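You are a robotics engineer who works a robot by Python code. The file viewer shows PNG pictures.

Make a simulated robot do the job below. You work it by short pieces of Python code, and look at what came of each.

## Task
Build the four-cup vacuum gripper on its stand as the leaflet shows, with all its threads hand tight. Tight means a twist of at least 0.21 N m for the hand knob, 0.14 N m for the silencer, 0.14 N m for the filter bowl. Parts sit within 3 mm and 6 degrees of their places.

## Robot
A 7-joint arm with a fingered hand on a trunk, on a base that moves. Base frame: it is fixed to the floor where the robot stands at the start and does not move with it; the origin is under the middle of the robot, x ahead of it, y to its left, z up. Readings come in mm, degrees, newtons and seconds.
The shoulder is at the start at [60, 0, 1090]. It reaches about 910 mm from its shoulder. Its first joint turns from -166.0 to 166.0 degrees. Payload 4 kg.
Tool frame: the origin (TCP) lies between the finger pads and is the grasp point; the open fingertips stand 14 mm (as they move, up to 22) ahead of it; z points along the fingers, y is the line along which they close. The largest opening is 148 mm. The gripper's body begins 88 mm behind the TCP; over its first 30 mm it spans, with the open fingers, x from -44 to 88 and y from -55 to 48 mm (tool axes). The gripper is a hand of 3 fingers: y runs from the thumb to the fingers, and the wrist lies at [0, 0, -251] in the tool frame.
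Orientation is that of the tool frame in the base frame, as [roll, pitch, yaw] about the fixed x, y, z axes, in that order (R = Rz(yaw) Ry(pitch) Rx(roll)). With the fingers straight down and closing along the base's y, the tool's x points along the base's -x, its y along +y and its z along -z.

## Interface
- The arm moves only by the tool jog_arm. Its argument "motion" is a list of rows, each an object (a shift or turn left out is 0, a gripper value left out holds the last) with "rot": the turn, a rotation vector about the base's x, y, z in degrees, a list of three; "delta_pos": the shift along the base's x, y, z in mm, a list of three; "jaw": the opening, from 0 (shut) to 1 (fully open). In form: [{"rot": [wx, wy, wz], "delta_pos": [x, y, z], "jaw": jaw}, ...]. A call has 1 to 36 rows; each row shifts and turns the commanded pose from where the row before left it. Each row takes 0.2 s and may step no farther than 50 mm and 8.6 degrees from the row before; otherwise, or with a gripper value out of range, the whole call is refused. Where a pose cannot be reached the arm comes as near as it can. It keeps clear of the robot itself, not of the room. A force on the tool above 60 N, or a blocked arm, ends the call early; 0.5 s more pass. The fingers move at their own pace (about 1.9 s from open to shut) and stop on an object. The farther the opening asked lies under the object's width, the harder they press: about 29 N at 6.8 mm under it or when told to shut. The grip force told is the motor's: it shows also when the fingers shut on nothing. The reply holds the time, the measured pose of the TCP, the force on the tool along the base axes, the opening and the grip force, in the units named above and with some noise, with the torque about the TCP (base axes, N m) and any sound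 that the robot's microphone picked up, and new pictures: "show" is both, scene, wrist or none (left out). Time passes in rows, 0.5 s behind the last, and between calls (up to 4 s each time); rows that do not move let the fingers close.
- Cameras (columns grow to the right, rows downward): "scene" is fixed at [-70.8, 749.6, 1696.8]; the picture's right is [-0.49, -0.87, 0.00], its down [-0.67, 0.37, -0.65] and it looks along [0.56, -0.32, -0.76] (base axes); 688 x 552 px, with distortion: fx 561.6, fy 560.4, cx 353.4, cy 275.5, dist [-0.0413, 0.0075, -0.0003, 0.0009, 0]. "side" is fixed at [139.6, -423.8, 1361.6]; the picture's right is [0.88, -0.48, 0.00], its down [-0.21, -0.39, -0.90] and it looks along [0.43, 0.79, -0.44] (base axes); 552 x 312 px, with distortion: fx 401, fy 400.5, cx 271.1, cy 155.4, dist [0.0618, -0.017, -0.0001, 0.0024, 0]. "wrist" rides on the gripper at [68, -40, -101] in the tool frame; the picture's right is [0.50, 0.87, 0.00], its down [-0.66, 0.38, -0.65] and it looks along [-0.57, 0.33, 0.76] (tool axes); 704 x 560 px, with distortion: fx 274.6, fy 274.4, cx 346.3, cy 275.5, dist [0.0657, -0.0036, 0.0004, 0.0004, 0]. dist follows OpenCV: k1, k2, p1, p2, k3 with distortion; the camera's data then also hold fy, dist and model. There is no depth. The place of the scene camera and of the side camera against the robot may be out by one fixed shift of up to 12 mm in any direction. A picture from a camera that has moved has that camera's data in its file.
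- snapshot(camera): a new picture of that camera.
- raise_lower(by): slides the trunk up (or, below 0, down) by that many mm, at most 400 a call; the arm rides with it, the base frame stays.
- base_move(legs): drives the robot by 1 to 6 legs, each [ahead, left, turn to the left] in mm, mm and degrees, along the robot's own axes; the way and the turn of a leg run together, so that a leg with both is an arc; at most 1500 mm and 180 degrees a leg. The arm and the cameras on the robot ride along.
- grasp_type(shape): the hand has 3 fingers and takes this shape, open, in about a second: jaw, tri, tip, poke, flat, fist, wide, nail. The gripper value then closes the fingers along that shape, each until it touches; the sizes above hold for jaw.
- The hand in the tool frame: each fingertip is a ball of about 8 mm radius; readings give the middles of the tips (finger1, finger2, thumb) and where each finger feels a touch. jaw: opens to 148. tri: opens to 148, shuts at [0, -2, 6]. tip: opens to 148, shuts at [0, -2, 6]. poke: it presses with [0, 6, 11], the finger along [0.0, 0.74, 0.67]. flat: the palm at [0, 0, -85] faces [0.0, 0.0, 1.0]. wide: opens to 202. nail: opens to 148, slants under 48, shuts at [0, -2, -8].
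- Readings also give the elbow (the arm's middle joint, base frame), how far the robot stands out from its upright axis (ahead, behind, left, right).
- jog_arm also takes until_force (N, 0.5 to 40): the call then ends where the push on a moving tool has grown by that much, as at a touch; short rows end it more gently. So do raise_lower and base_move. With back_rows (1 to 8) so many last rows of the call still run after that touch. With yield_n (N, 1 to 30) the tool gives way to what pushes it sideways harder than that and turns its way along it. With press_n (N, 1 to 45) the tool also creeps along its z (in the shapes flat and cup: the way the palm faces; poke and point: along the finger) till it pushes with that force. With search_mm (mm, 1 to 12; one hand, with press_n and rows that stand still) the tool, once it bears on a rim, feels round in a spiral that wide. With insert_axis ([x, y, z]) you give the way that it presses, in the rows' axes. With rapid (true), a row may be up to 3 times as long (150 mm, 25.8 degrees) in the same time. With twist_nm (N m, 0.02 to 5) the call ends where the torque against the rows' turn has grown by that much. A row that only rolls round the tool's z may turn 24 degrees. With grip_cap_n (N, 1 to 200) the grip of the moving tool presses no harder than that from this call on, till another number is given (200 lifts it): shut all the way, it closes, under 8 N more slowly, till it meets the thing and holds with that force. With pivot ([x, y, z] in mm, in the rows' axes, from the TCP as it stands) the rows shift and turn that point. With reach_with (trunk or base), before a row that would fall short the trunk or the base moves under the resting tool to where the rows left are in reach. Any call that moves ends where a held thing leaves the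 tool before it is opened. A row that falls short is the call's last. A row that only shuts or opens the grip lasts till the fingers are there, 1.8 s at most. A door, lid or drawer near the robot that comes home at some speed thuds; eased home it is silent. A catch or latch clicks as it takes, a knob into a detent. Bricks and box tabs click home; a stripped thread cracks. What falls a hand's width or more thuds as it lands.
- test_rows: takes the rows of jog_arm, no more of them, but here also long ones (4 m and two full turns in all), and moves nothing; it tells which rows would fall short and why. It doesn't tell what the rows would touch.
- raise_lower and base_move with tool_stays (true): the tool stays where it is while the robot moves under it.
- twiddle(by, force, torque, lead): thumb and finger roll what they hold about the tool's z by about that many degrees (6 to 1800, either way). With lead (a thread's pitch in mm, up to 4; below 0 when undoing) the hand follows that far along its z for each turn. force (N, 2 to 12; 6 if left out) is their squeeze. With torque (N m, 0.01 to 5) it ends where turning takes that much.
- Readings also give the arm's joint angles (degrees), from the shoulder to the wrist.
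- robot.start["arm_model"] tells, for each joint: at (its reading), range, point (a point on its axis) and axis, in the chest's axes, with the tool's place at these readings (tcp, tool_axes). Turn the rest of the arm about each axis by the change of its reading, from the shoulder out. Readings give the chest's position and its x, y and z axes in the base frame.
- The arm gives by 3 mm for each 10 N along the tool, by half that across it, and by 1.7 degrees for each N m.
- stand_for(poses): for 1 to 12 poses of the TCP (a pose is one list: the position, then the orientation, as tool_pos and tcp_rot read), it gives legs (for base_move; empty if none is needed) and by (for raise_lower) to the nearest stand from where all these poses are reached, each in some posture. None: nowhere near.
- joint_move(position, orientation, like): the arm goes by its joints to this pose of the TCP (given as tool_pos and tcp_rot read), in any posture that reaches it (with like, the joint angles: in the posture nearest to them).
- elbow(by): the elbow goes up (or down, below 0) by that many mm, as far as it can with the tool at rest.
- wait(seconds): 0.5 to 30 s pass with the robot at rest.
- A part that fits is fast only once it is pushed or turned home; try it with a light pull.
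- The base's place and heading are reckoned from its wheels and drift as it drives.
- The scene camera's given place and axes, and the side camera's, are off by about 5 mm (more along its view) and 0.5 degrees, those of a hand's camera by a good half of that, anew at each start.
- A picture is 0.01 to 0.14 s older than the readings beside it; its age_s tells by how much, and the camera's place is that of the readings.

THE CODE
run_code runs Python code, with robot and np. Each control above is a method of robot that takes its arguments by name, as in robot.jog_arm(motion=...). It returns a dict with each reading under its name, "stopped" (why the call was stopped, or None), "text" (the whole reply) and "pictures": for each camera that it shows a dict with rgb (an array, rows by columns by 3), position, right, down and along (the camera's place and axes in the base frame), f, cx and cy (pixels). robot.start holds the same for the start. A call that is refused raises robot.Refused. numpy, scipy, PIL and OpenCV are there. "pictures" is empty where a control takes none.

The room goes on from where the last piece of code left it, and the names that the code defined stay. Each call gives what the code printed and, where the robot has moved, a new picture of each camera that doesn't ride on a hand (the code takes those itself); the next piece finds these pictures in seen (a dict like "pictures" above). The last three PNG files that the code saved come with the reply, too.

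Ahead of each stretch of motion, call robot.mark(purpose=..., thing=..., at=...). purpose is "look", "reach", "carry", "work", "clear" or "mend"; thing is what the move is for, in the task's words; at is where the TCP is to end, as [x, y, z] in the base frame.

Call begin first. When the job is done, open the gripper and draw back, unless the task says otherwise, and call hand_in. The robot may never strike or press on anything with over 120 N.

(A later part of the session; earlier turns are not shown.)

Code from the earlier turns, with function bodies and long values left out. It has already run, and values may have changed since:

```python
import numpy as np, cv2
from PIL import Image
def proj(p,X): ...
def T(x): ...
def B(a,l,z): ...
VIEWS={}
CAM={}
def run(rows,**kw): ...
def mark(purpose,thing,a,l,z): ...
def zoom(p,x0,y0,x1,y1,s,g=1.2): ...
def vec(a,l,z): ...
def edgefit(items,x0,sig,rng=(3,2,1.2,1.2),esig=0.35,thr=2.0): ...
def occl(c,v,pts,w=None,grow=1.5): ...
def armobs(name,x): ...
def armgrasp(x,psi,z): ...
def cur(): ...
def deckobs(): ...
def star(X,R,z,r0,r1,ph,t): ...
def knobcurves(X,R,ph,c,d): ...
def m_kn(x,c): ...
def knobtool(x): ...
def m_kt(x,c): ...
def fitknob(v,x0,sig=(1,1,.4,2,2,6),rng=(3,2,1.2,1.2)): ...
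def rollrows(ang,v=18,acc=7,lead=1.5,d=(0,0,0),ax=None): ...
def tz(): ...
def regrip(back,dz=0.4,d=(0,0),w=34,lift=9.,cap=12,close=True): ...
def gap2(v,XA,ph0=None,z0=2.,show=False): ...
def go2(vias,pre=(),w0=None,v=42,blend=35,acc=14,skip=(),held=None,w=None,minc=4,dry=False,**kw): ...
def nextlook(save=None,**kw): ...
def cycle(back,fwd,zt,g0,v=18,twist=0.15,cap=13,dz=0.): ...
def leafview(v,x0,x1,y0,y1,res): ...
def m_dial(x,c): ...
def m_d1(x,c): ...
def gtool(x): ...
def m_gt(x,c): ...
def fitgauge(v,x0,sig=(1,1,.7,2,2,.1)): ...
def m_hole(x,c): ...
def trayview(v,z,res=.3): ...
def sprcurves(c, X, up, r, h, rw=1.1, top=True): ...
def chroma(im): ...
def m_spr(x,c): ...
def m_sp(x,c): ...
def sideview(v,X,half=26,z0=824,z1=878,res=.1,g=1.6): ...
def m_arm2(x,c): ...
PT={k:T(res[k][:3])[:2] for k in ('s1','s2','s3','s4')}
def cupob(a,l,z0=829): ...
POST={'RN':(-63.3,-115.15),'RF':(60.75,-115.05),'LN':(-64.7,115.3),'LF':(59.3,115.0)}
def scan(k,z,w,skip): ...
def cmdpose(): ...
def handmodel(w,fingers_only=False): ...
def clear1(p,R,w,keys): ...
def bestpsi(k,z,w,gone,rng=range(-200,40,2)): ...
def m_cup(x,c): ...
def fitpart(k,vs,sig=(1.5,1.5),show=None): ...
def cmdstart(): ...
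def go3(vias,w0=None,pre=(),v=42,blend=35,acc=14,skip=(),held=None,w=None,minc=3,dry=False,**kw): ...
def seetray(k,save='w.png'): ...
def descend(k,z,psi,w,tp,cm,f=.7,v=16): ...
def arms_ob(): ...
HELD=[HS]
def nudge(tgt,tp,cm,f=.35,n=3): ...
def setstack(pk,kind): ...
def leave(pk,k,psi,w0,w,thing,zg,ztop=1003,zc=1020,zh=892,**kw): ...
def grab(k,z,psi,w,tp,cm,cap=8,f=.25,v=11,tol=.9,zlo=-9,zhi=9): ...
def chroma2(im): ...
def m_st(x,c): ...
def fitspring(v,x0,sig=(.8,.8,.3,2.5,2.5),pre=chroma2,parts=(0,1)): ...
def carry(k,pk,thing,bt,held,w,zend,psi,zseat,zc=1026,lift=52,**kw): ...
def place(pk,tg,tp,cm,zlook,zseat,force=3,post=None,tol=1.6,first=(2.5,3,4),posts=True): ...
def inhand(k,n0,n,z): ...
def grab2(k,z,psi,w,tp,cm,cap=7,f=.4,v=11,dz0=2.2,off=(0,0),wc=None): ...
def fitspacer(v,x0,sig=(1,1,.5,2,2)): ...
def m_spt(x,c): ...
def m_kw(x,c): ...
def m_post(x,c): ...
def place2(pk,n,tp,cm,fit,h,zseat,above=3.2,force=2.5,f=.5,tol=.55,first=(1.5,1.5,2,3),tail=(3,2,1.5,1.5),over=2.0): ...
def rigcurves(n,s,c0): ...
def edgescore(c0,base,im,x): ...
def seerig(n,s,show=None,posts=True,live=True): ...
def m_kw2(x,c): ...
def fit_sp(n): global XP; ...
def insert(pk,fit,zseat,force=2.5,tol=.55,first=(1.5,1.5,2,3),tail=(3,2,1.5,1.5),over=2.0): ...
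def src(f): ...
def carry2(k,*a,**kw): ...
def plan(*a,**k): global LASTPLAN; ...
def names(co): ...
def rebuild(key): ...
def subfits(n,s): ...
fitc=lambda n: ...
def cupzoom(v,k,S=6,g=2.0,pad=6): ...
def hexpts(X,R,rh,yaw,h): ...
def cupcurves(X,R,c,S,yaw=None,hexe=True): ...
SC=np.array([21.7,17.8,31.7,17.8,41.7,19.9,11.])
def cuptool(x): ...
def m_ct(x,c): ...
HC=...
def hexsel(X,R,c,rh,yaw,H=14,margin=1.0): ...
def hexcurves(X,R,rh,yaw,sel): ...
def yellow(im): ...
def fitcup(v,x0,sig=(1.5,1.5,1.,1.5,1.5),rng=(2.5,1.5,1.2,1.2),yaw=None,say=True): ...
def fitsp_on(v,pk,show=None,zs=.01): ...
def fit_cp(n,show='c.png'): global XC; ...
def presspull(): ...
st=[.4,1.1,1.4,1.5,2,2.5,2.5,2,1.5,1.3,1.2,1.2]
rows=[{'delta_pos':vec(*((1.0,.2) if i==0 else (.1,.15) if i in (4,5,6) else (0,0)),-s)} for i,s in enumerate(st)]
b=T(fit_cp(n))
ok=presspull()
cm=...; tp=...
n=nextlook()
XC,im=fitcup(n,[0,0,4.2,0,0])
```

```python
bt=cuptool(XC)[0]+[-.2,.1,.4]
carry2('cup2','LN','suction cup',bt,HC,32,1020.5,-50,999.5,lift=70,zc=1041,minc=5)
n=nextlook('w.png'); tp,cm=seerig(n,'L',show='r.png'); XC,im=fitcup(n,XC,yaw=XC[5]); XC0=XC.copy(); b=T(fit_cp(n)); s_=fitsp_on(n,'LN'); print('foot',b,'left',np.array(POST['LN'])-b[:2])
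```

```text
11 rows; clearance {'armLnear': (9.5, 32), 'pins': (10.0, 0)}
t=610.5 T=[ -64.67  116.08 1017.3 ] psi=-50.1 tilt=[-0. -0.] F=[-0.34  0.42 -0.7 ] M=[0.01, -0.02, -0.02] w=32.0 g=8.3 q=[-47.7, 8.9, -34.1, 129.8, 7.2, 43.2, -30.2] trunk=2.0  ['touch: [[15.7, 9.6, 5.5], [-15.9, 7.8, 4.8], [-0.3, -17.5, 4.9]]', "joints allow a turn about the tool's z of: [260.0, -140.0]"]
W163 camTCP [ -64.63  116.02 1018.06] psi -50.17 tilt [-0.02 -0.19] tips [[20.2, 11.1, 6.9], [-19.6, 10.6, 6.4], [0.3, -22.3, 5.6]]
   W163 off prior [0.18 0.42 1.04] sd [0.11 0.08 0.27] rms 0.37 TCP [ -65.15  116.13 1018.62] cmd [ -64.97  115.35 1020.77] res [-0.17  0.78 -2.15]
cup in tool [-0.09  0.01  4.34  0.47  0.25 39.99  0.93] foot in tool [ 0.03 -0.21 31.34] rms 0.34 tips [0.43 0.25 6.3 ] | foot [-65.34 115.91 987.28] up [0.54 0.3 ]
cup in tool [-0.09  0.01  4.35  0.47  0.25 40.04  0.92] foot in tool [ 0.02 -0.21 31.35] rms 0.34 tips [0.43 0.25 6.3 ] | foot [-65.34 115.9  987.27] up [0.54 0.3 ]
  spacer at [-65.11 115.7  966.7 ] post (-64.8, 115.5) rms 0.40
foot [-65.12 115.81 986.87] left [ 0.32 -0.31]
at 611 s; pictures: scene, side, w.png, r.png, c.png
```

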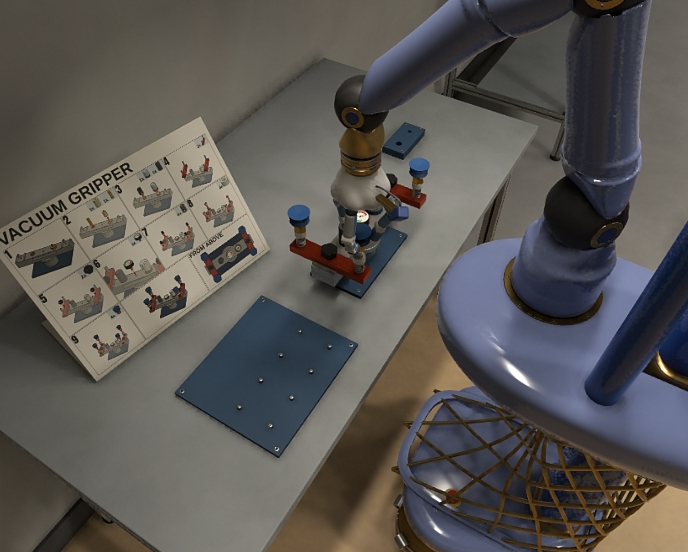

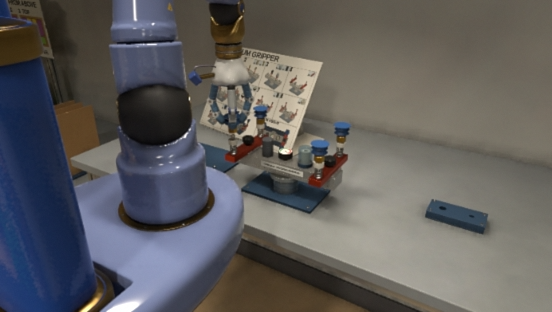

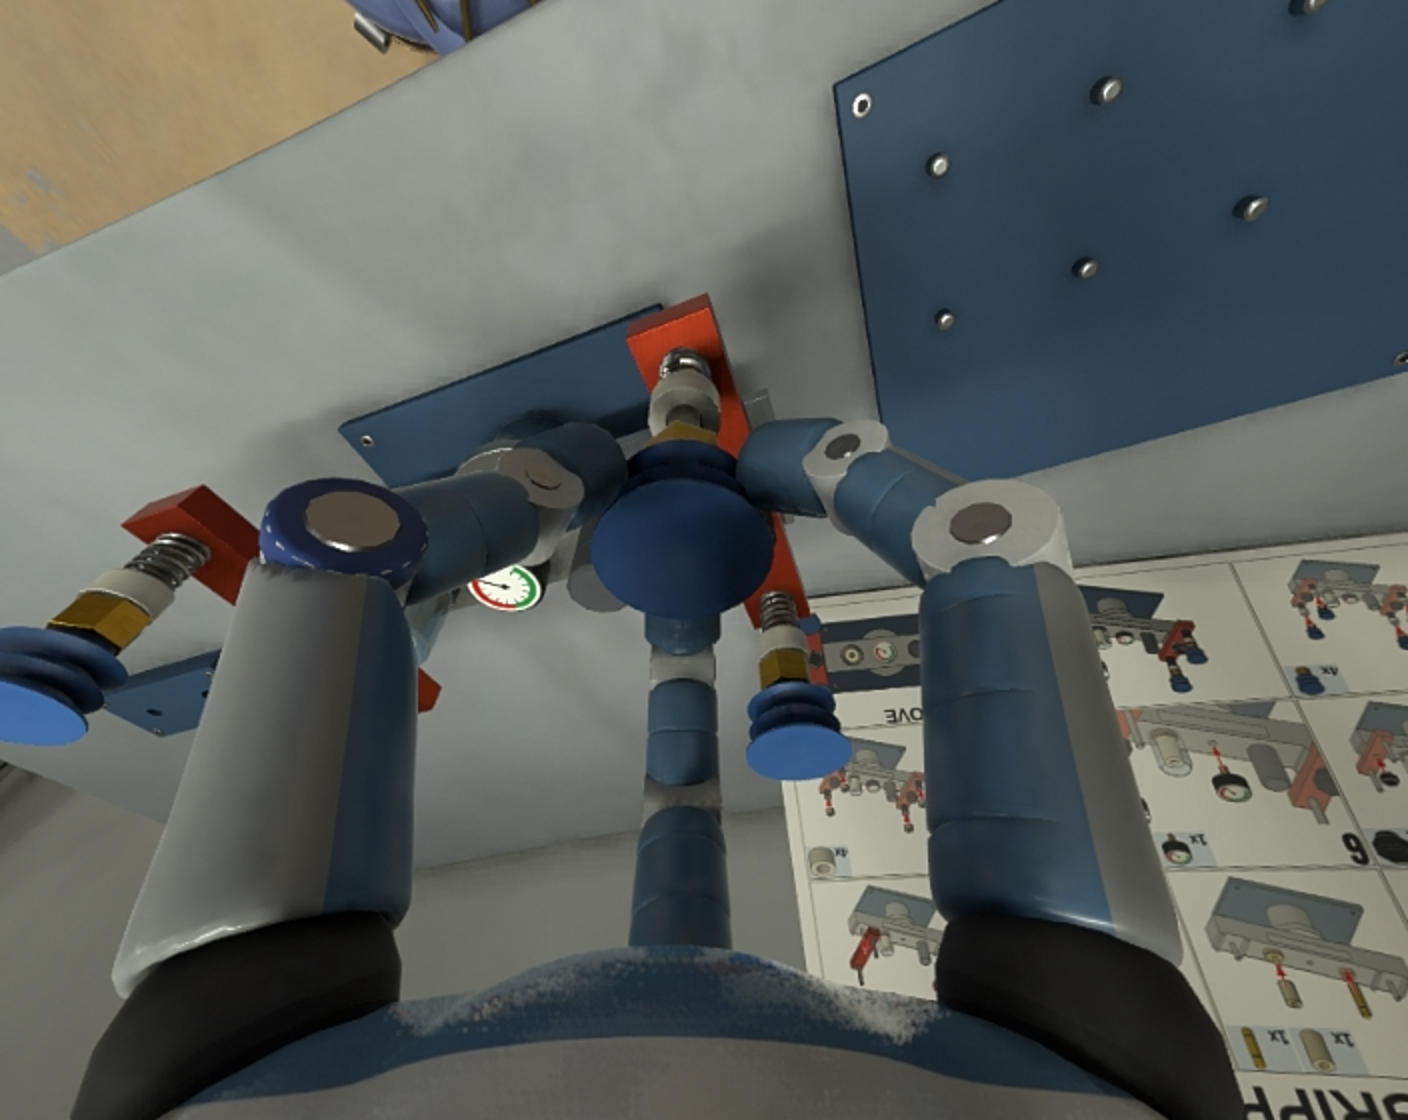

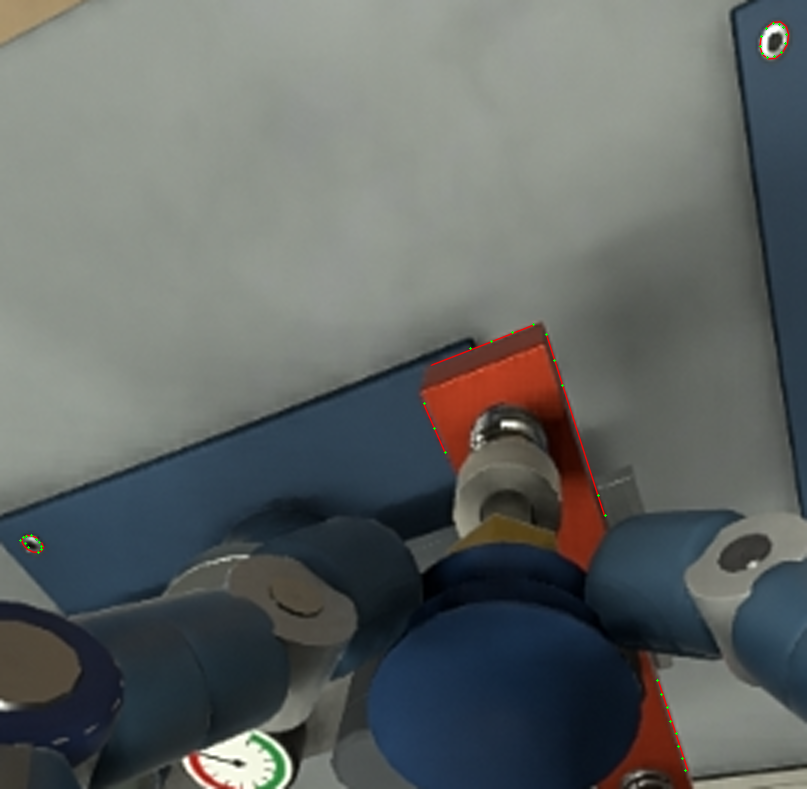

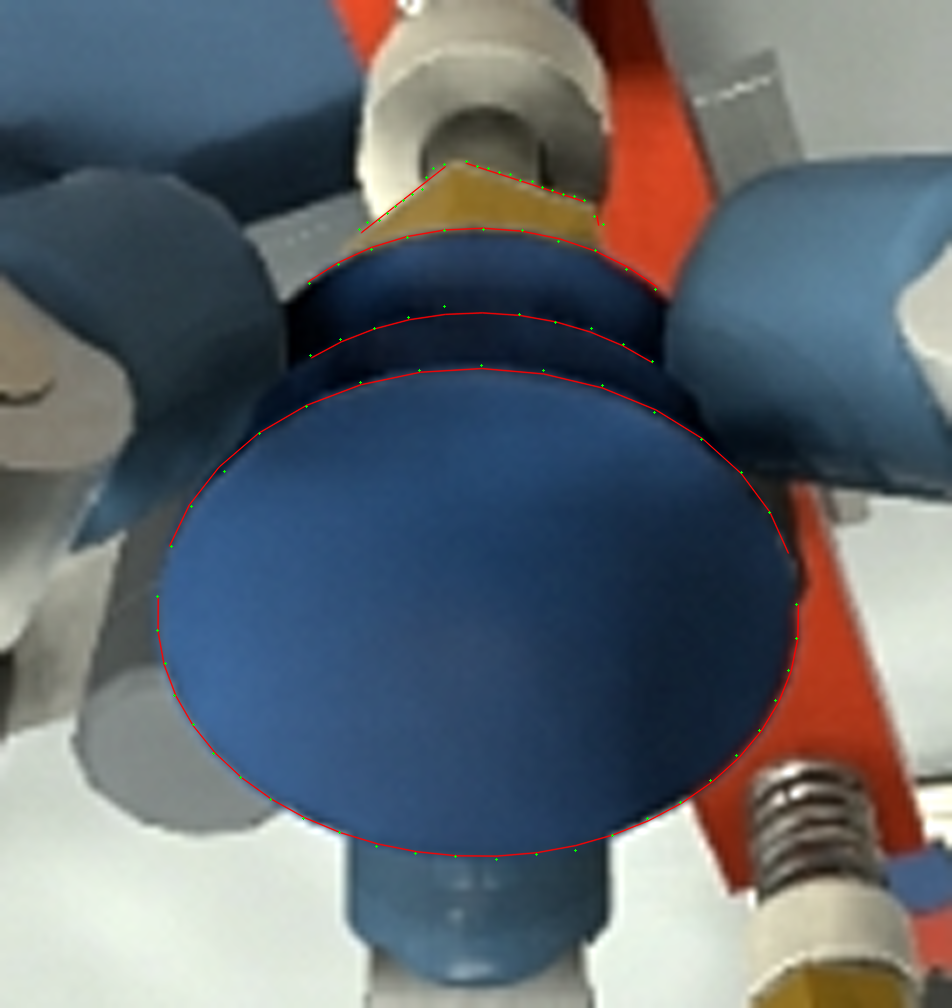

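```python
mark('carry','suction cup',*POST['LN'],999.5)
dz=982.3-b[2]+.6*(-2.15)
r=run([{'delta_pos':vec(.6*u,-.2*u,dz*w_)} for u,w_ in ((.6,.25),(.4,.45),(0,.3))])
n=nextlook(); tp,cm=seerig(n,'L'); b=T(fit_cp(n)); s_=fitsp_on(n,'LN','r.png'); print('foot',b,'left',s_[:2]+[0,-.25]-b[:2],np.array(POST['LN'])-b[:2])
```

```text
t=611.3 T=[ -65.28  115.39 1014.3 ] psi=-50.1 tilt=[-0.08 -0.06] F=[0.33 0.39 0.3 ] M=[-0.01, 0.01, -0.02] w=32.0 g=8.6 q=[-47.3, 9.6, -34.0, 129.9, 7.8, 42.5, -31.0] trunk=2.0  ['touch: [[16.3, 8.4, 3.9], [-16.7, 7.7, 4.6], [-1.7, -18.6, 4.4]]', "joints allow a turn about the tool's z of: [260.0, -140.0]"]
W164 camTCP [ -64.55  115.63 1012.45] psi -50.18 tilt [-0.09 -0.15] tips [[20.2, 11.1, 6.9], [-19.6, 10.6, 6.4], [0.3, -22.3, 5.6]]
   W164 off prior [0.94 0.78 1.34] sd [0.11 0.08 0.29] rms 0.42 TCP [ -64.53  115.54 1014.49] cmd [ -64.41  115.13 1014.9 ] res [-0.12  0.41 -0.41]
cup in tool [-0.05  0.02  4.28  0.23  0.27 40.43  0.96] foot in tool [ 0.08 -0.09 31.28] rms 0.29 tips [0.43 0.25 6.3 ] | foot [-64.7  115.47 983.21] up [0.45 0.09]
  spacer at [-65.05 115.64 966.7 ] post (-64.8, 115.5) rms 0.39
foot [-64.47 115.38 982.81] left [-0.57  0.01] [-0.33  0.12]
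at 611 s; pictures: scene, side, c.png, r.png
```

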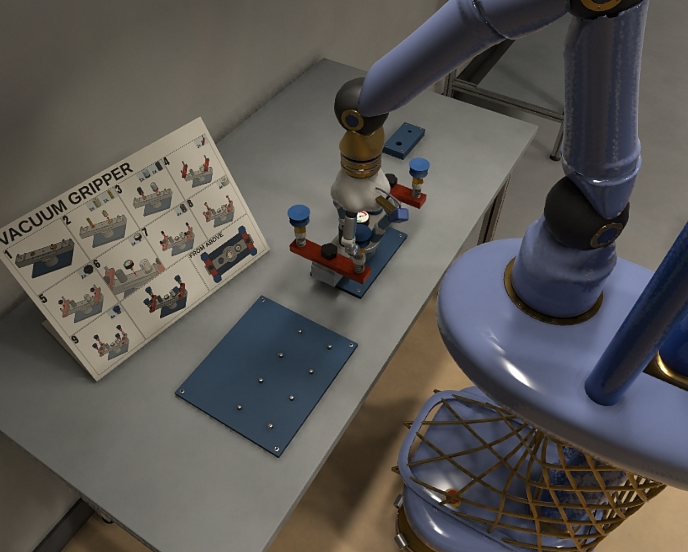

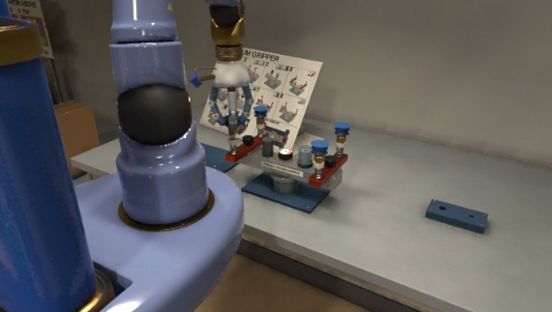

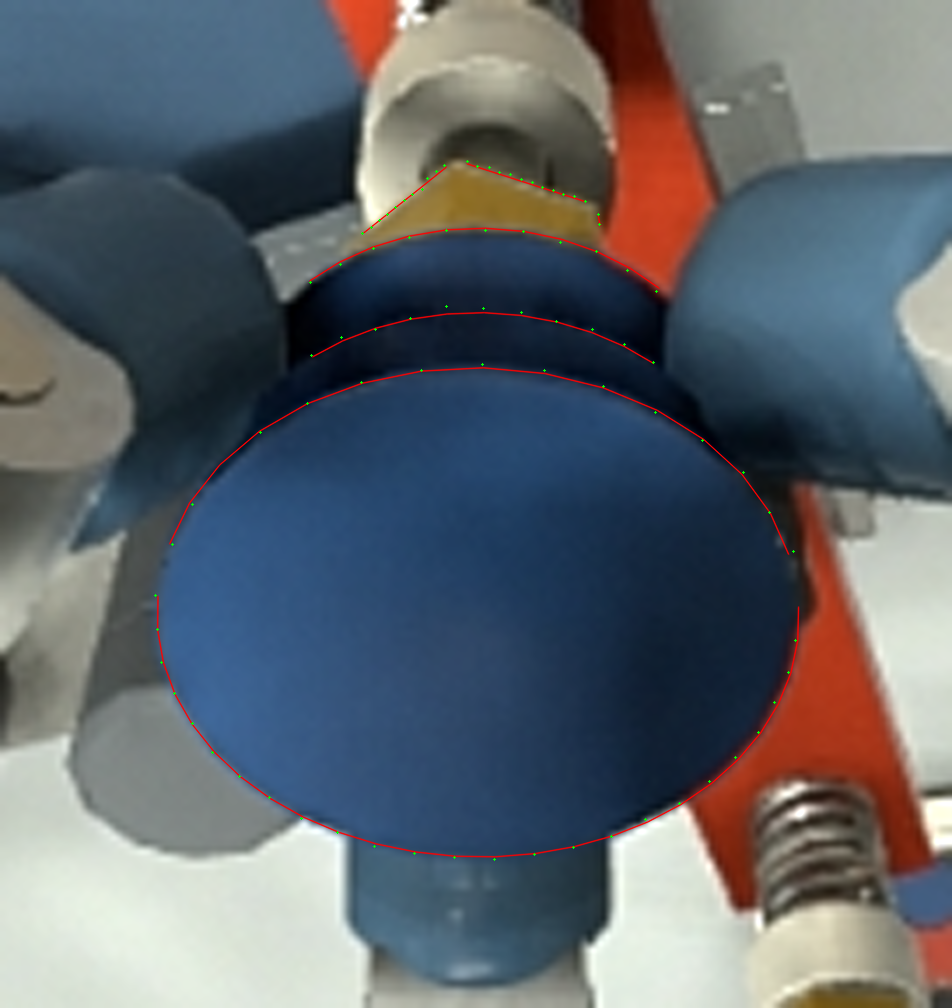

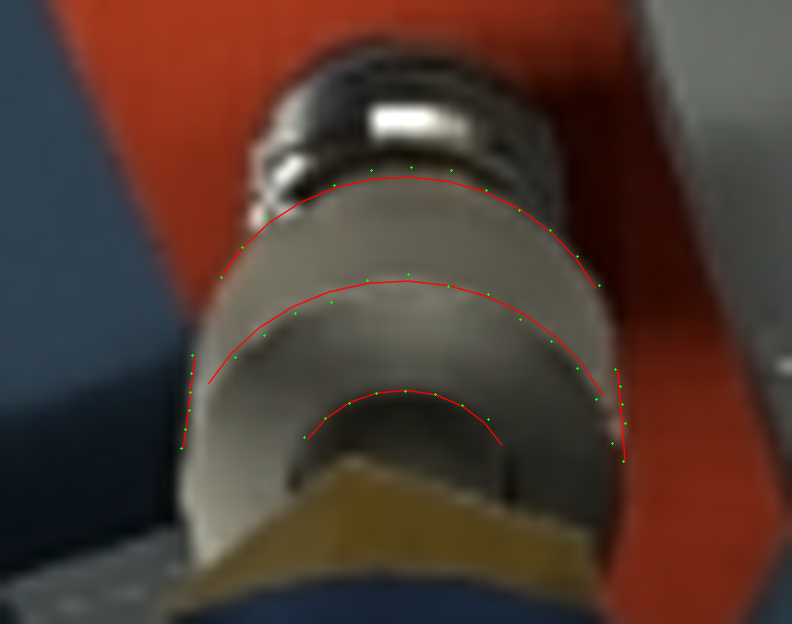

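```python
mark('work','suction cup',*POST['LN'],999.5)
st=[1.,1.4,1.5,1.5,2,2.5,2.5,2,1.5,1.3,1.2,1.2]
rows=[{'delta_pos':vec(*((-.25,.05) if i==0 else (0,0)),-s)} for i,s in enumerate(st)]
r=run(rows,until_force=5.5)
n=nextlook(); tp,cm=seerig(n,'L'); b=T(fit_cp(n)); print('foot',b)
```

```text
t=613.9 T=[-63.95 115.12 999.4 ] psi=-50.1 tilt=[-0.01 -0.14] F=[ 1.9 -0.7 -0.5] M=[-0.01, -0.01, 0.0] w=30.8 g=12.1 q=[-46.4, 11.7, -33.1, 131.0, 9.7, 39.7, -32.6] trunk=2.0 stopped in row 10: the force on the tool changed by as much as was asked; the commanded pose now lies on the row's line, as far along as the tool got ['touch: [[15.3, 9.5, 4.2], [-16.0, 7.9, 5.6], [-1.1, -18.0, 4.9]]', "joints allow a turn about the tool's z of: [260.0, -150.0]", 'heard: snap', "stopped in row 10: the force on the tool changed by as much as was asked; the commanded pose now lies on the row's line, as far along as the tool got"]
W165 camTCP [ -64.96  115.4  1000.06] psi -50.18 tilt [-0.02 -0.19] tips [[20.3, 11.2, 5.1], [-21.2, 9.9, 6.0], [0.3, -22.3, 5.6]]
   W165 off prior [-0.21  0.43  1.12] sd [0.1  0.07 0.23] rms 0.34 TCP [ -65.34  115.54 1000.75] cmd [ -64.62  115.44 1000.3 ] res [-0.72  0.1   0.45]
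cup in tool [ 0.46 -0.31  3.31  1.33  2.71 37.34  2.01] foot in tool [ 1.74 -0.93 30.28] rms 0.57 tips [-0.14  0.68  5.57] | foot [-67.18 116.18 970.47] up [ 2.78 -1.04]
foot [-66.96 116.09 970.07]
at 614 s; pictures: scene, side, c.png
```

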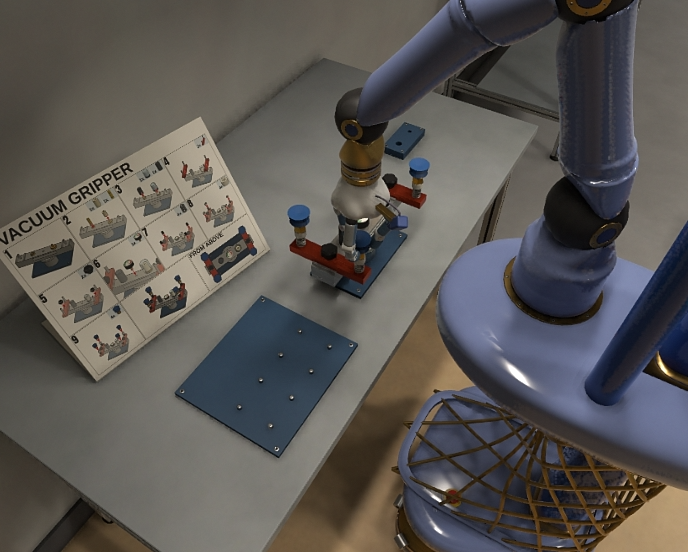

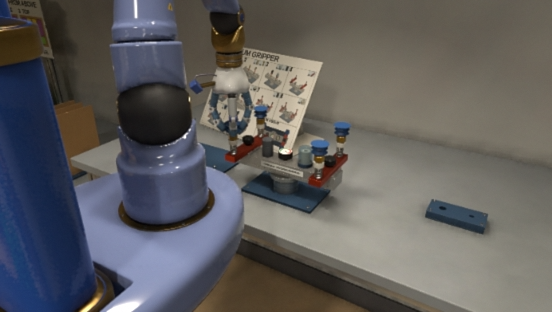

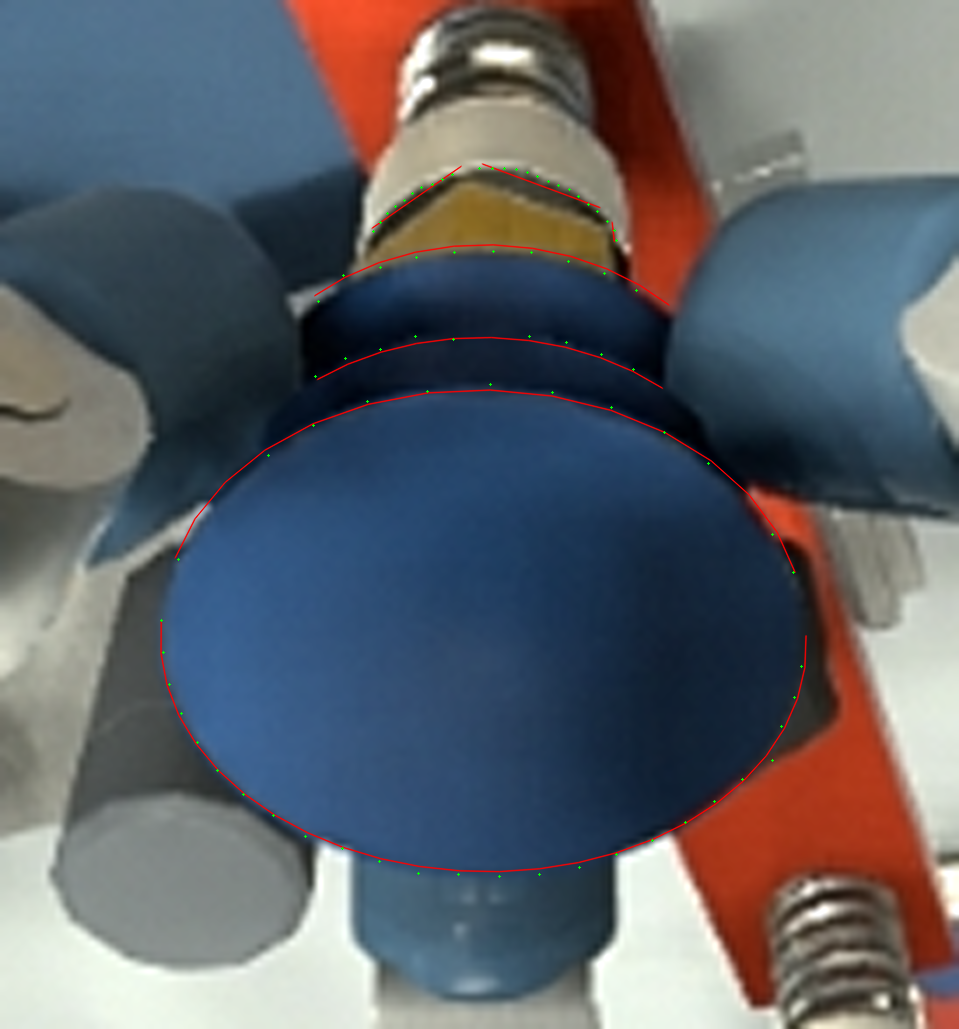

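```python
ok=presspull(); n=nextlook(); Image.fromarray(zoom(VIEWS[n],280,170,410,320,6,1.3)).save('c.png'); print(ok)
```

```text
t=615.7 T=[-63.84 115.52 998.9 ] psi=-50.1 tilt=[-0.01 -0.14] F=[ 2.01 -2.58  0.4 ] M=[-0.07, -0.04, 0.02] w=31.8 g=12.8 q=[-46.3, 11.8, -33.0, 130.9, 9.7, 39.7, -32.5] trunk=2.0 stopped in row 5: the force on the tool changed by as much as was asked; the commanded pose now lies on the row's line, as far along as the tool got ['touch: [[14.9, 8.4, 4.4], [-16.4, 7.9, 5.0], [-0.4, -17.9, 5.2]]', "joints allow a turn about the tool's z of: [260.0, -150.0]", "stopped in row 5: the force on the tool changed by as much as was asked; the commanded pose now lies on the row's line, as far along as the tool got"]
t=616.9 T=[-63.9 115.2 999.1] psi=-50.1 tilt=[-0.01 -0.14] F=[-0.03 -0.89 -0.3 ] M=[0.02, -0.01, 0.01] w=31.7 g=11.8 q=[-46.2, 11.7, -32.9, 131.0, 9.7, 39.7, -32.7] trunk=2.0 stopped in row 4: the force on the tool changed by as much as was asked; the commanded pose now lies on the row's line, as far along as the tool got ['touch: [[14.3, 9.7, 4.8], [-16.0, 7.2, 4.1], [-0.9, -17.4, 5.4]]', "joints allow a turn about the tool's z of: [260.0, -150.0]", "stopped in row 4: the force on the tool changed by as much as was asked; the commanded pose now lies on the row's line, as far along as the tool got"]
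pressed -2.3991257120786713 True pulled 1.3329822373226534 True
W166 camTCP [-65.07 115.46 999.75] psi -50.17 tilt [-0.03 -0.18] tips [[20.3, 11.2, 5.1], [-20.8, 10.4, 6.4], [0.3, -22.3, 5.6]]
True
at 617 s; pictures: scene, side, c.png
```

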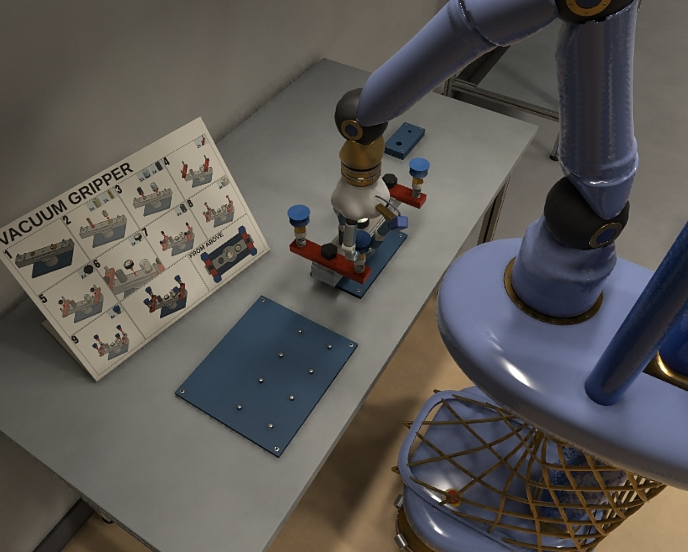

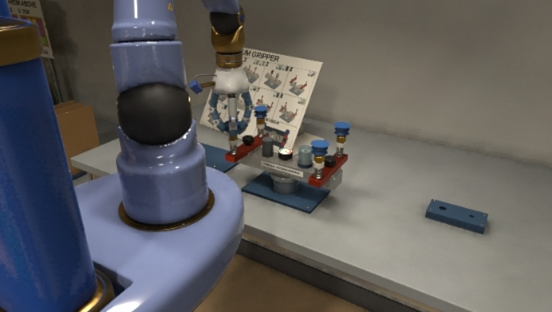

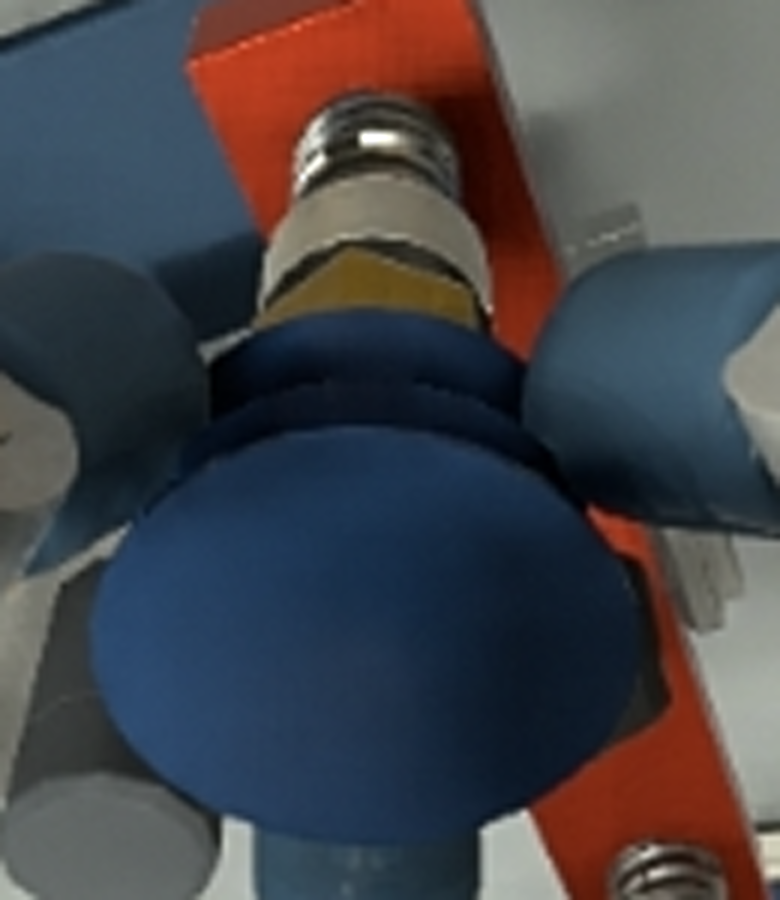

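```python
setstack('LN','cup'); HELD[0]=None
c0=T(cmdpose()); mark('clear','vacuum gripper',-60,185,1115)
r=go3([(c0[0],c0[1],1050,-50,56),(-60,185,1115,-55,110)],w0=52,blend=[16],acc=12,minc=2)
n=nextlook('w.png')
sc_=robot.snapshot(camera='scene')['pictures']['scene']; sd_=robot.snapshot(camera='side')['pictures']['side']
Image.fromarray(zoom(sd_,205,85,375,225,7,1.3)).save('c.png'); Image.fromarray(zoom(sc_,265,115,455,310,6,1.3)).save('r.png')
```

```text
8 rows; clearance {'armLnear': (5.6, 2)}
t=620.0 T=[ -60.88  182.98 1114.8 ] psi=-55.0 tilt=[-0.01  0.36] F=[-0.43  0.46  0.4 ] M=[0.04, -0.01, 0.05] w=102.6 g=0.1 q=[-53.4, 3.1, -28.5, 115.4, 1.9, 61.7, -10.1] trunk=2.0  ["joints allow a turn about the tool's z of: [180.0, -160.0]"]
W167 camTCP [ -60.61  184.   1116.14] psi -54.94 tilt [0.05 0.22] tips [[51.6, 29.8, 6.6], [-51.7, 29.6, 5.5], [-0.2, -61.9, 6.8]]
at 620 s; pictures: scene, side, w.png, c.png, r.png
```

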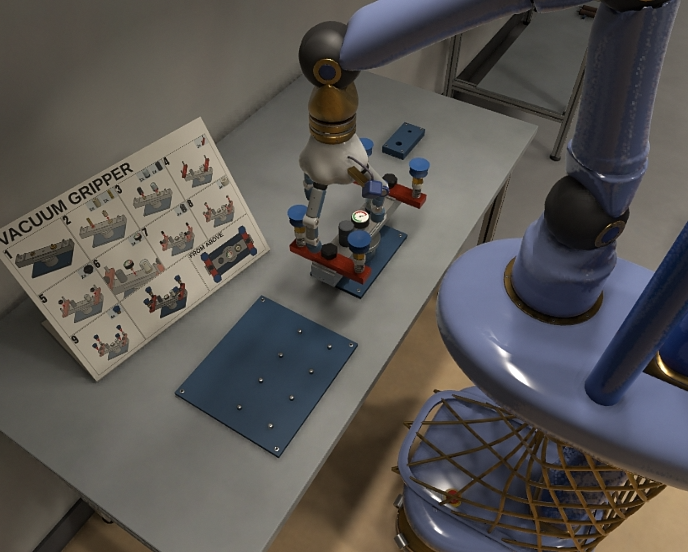

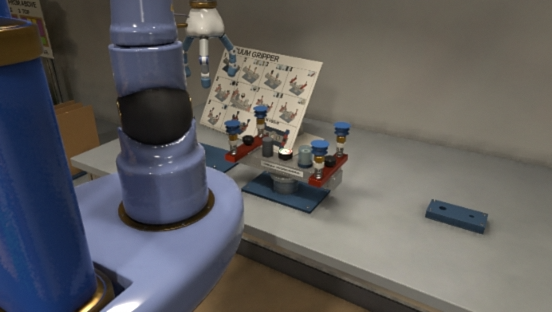

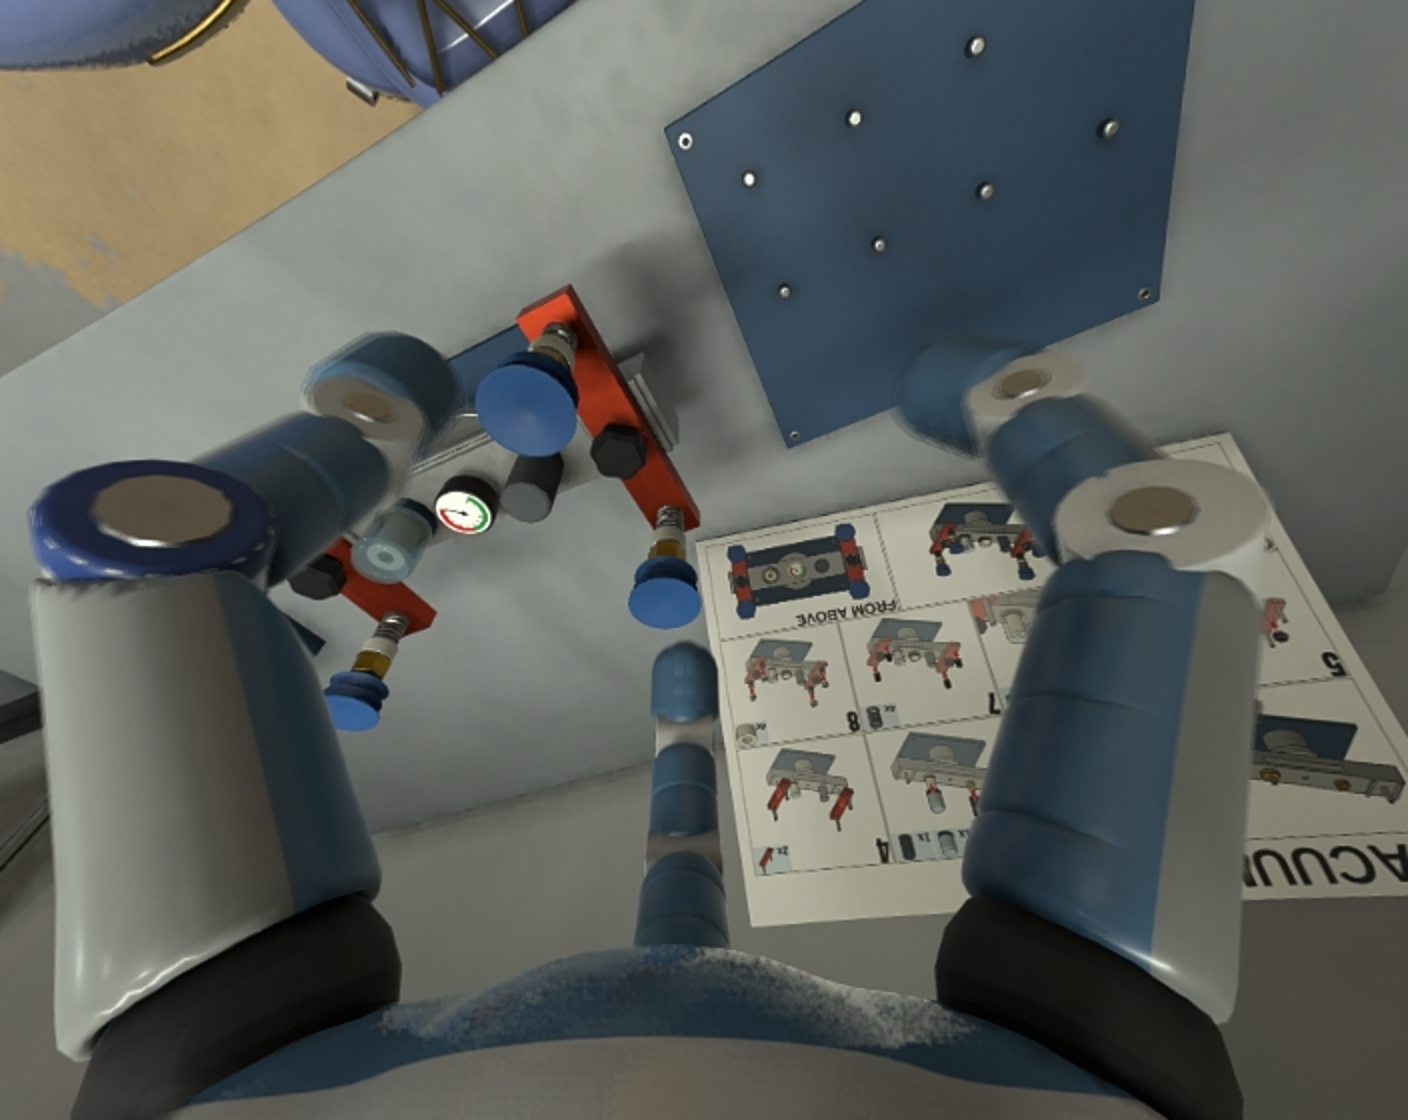

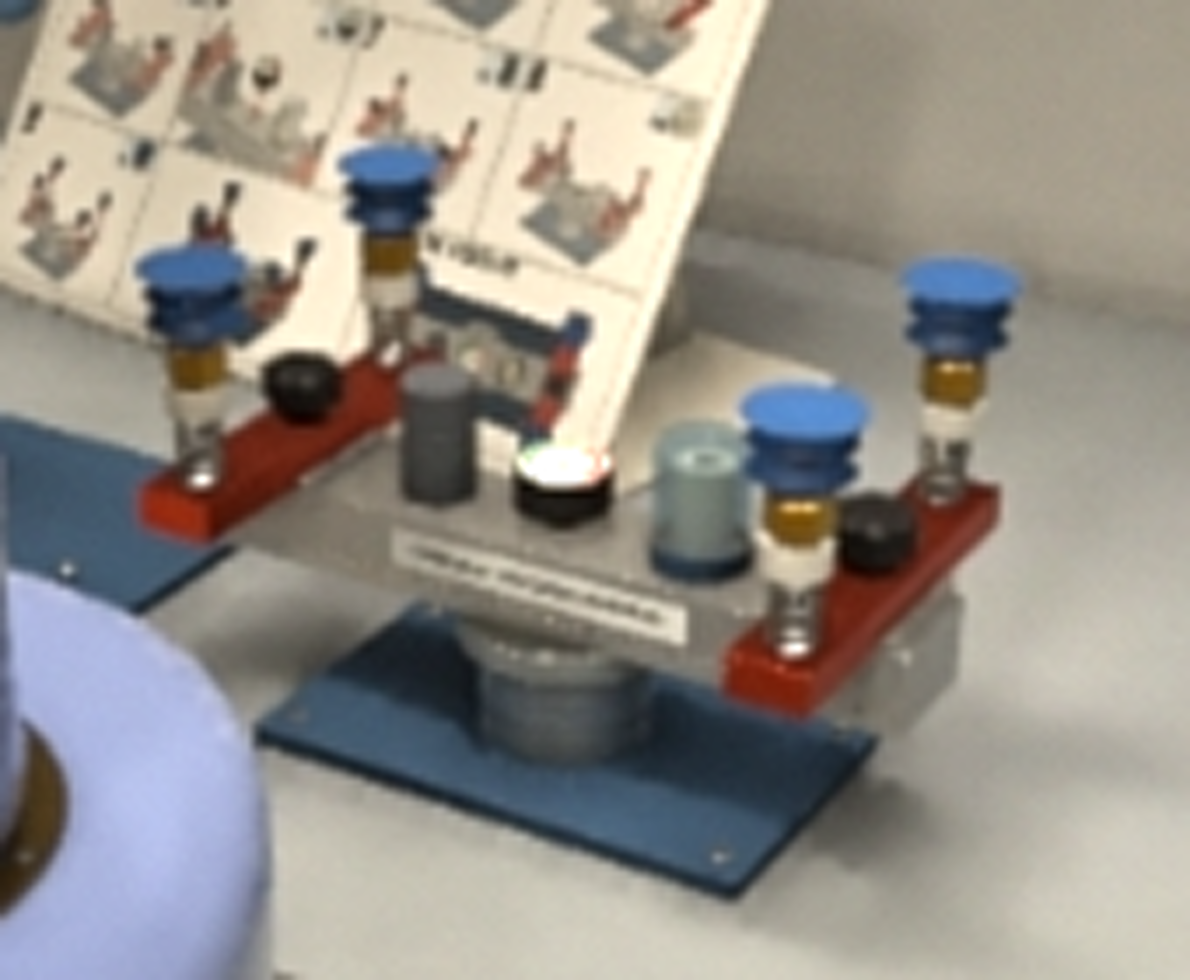

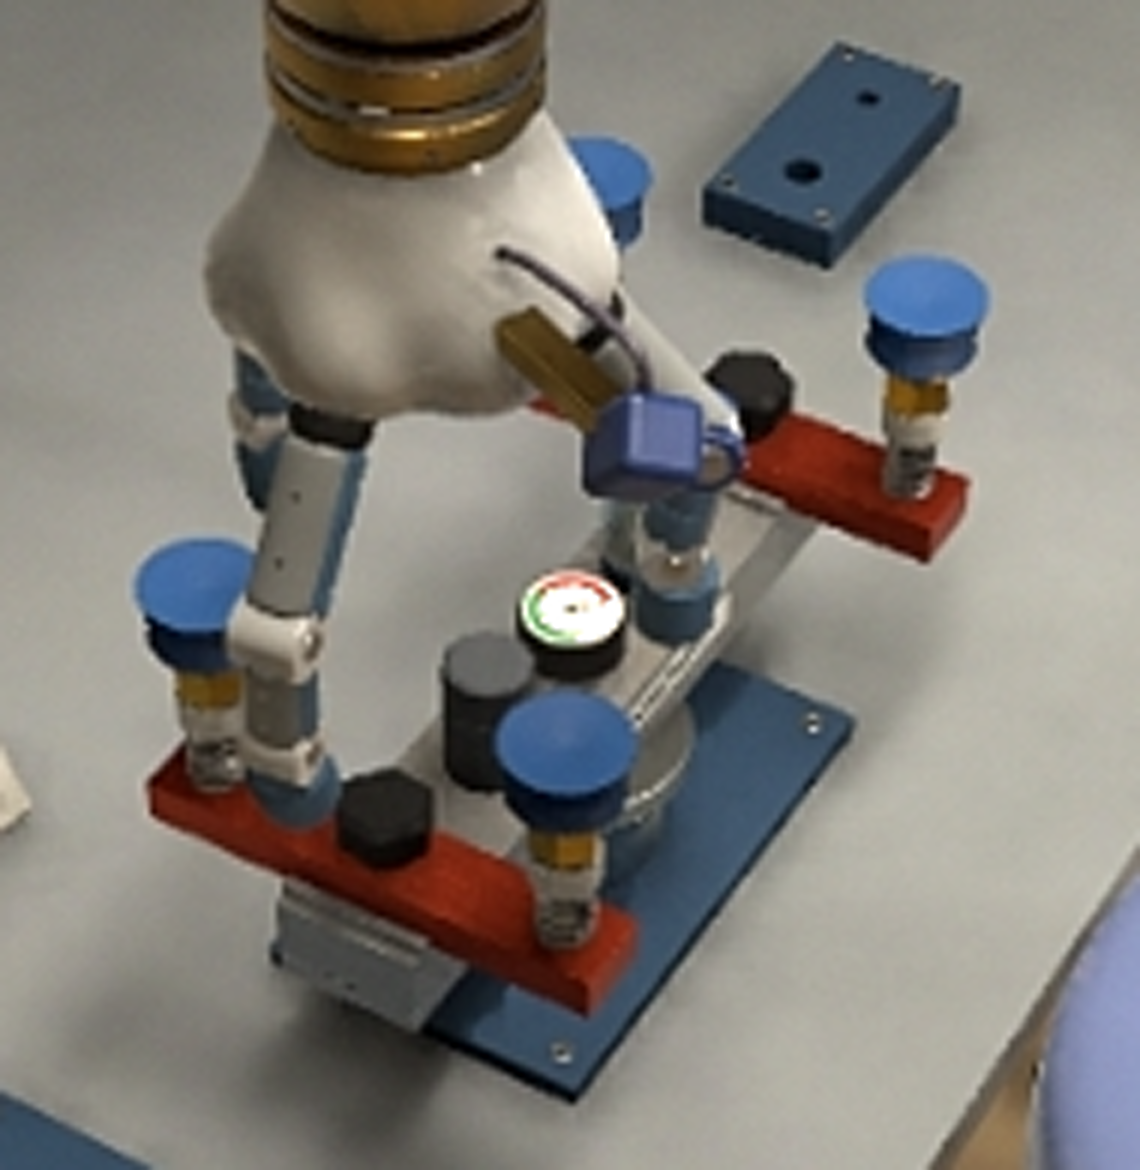

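```python
def cupheight(v,pk):
    c=CAM[v]; X0=B(*POST[pk],967.5); base_=cupcurves(X0,np.eye(3),c,SC); oks=[np.where(~occl(c,v,q_)|(proj(c,q_)[:,1]>470))[0] for q_ in base_]
    def fn(x,c):
        o=[]
        for q_,idx in zip(cupcurves(X0+x,np.eye(3),c,SC),oks): o+=[q_[g_] for g_ in np.split(idx,np.where(np.diff(idx)>1)[0]+1) if len(g_)>=3]
        return o
    x=edgefit([(c,VIEWS[v]['rgb']*1.3,fn)],[0,0,0],[.4,.4,3],rng=(3,2,1.2),thr=1.2); print(v,pk,'foot',T(X0+x),'rms %.2f'%edgefit.rms)
for v,pk in (('W149','RF'),('W156','RF'),('W163','LF'),('W163','RN'),('W167','LN'),('W167','LF'),('W167','RF')):
    try: cupheight(v,pk)
    except Exception as e: print(v,pk,e)
ims=[zoom(VIEWS['W163'],0,235,130,380,4,1.3),zoom(VIEWS['W163'],365,280,435,395,5,1.3),zoom(VIEWS['W156'],0,250,125,385,4,1.3),zoom(VIEWS['W167'],230,135,310,235,6,1.3)]
H_=max(i.shape[0] for i in ims); Image.fromarray(np.hstack([np.pad(i,((0,H_-i.shape[0]),(0,4),(0,0))) for i in ims])[:,:1990]).save('c.png')
```

```text
W149 RF foot [  60.83 -114.66  968.18] rms 0.31
W156 RF foot [  60.89 -114.59  968.27] rms 0.27
W163 LF foot [ 58.93 115.32 968.58] rms 0.36
W163 RN foot [ -62.96 -114.67  968.58] rms 0.31
W167 LN foot [-64.76 114.85 968.01] rms 0.35
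W167 LF foot [ 59.01 114.57 967.75] rms 0.26
W167 RF foot [  60.35 -115.29  967.75] rms 0.42
at 620 s; pictures: c.png
```

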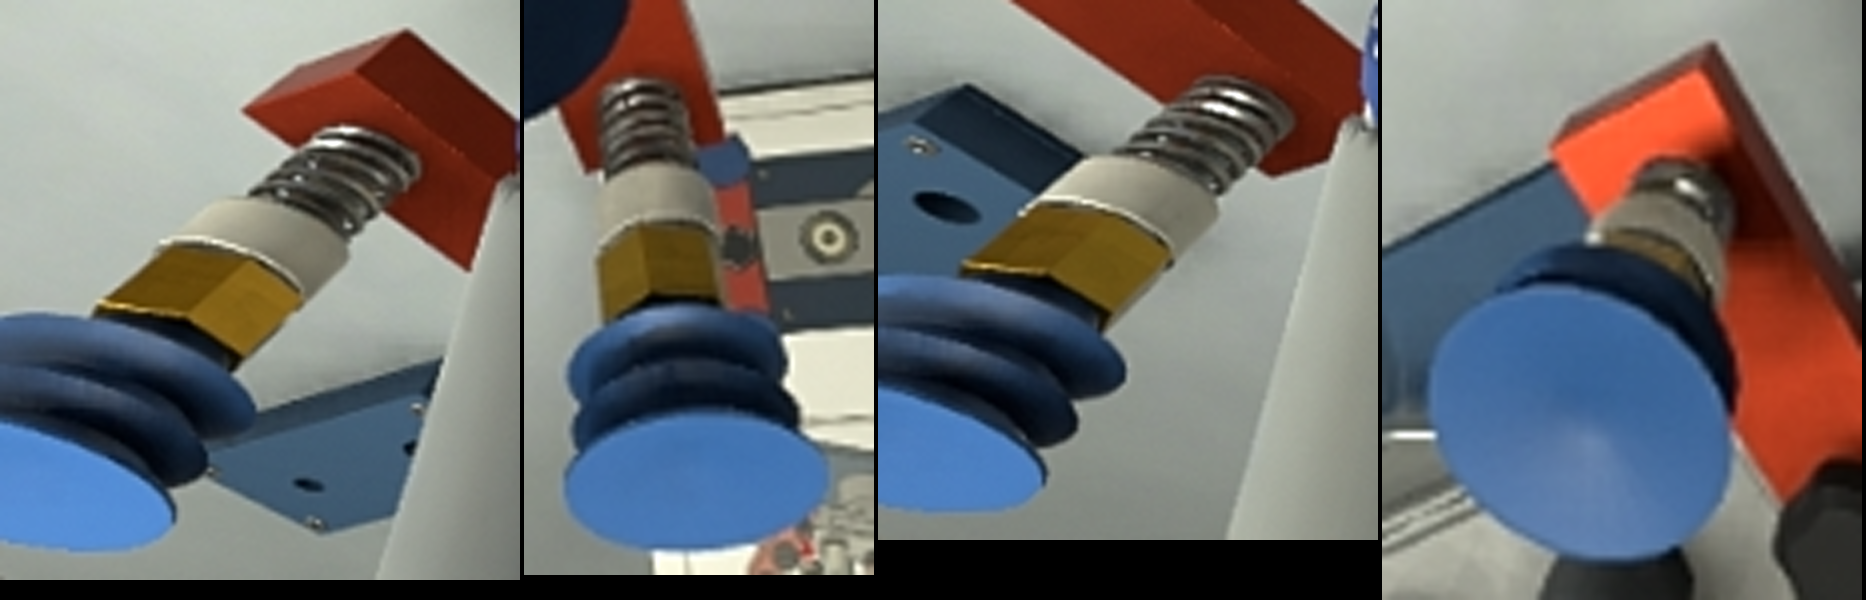

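Request:
hand_in()

```text
Handed in.
```

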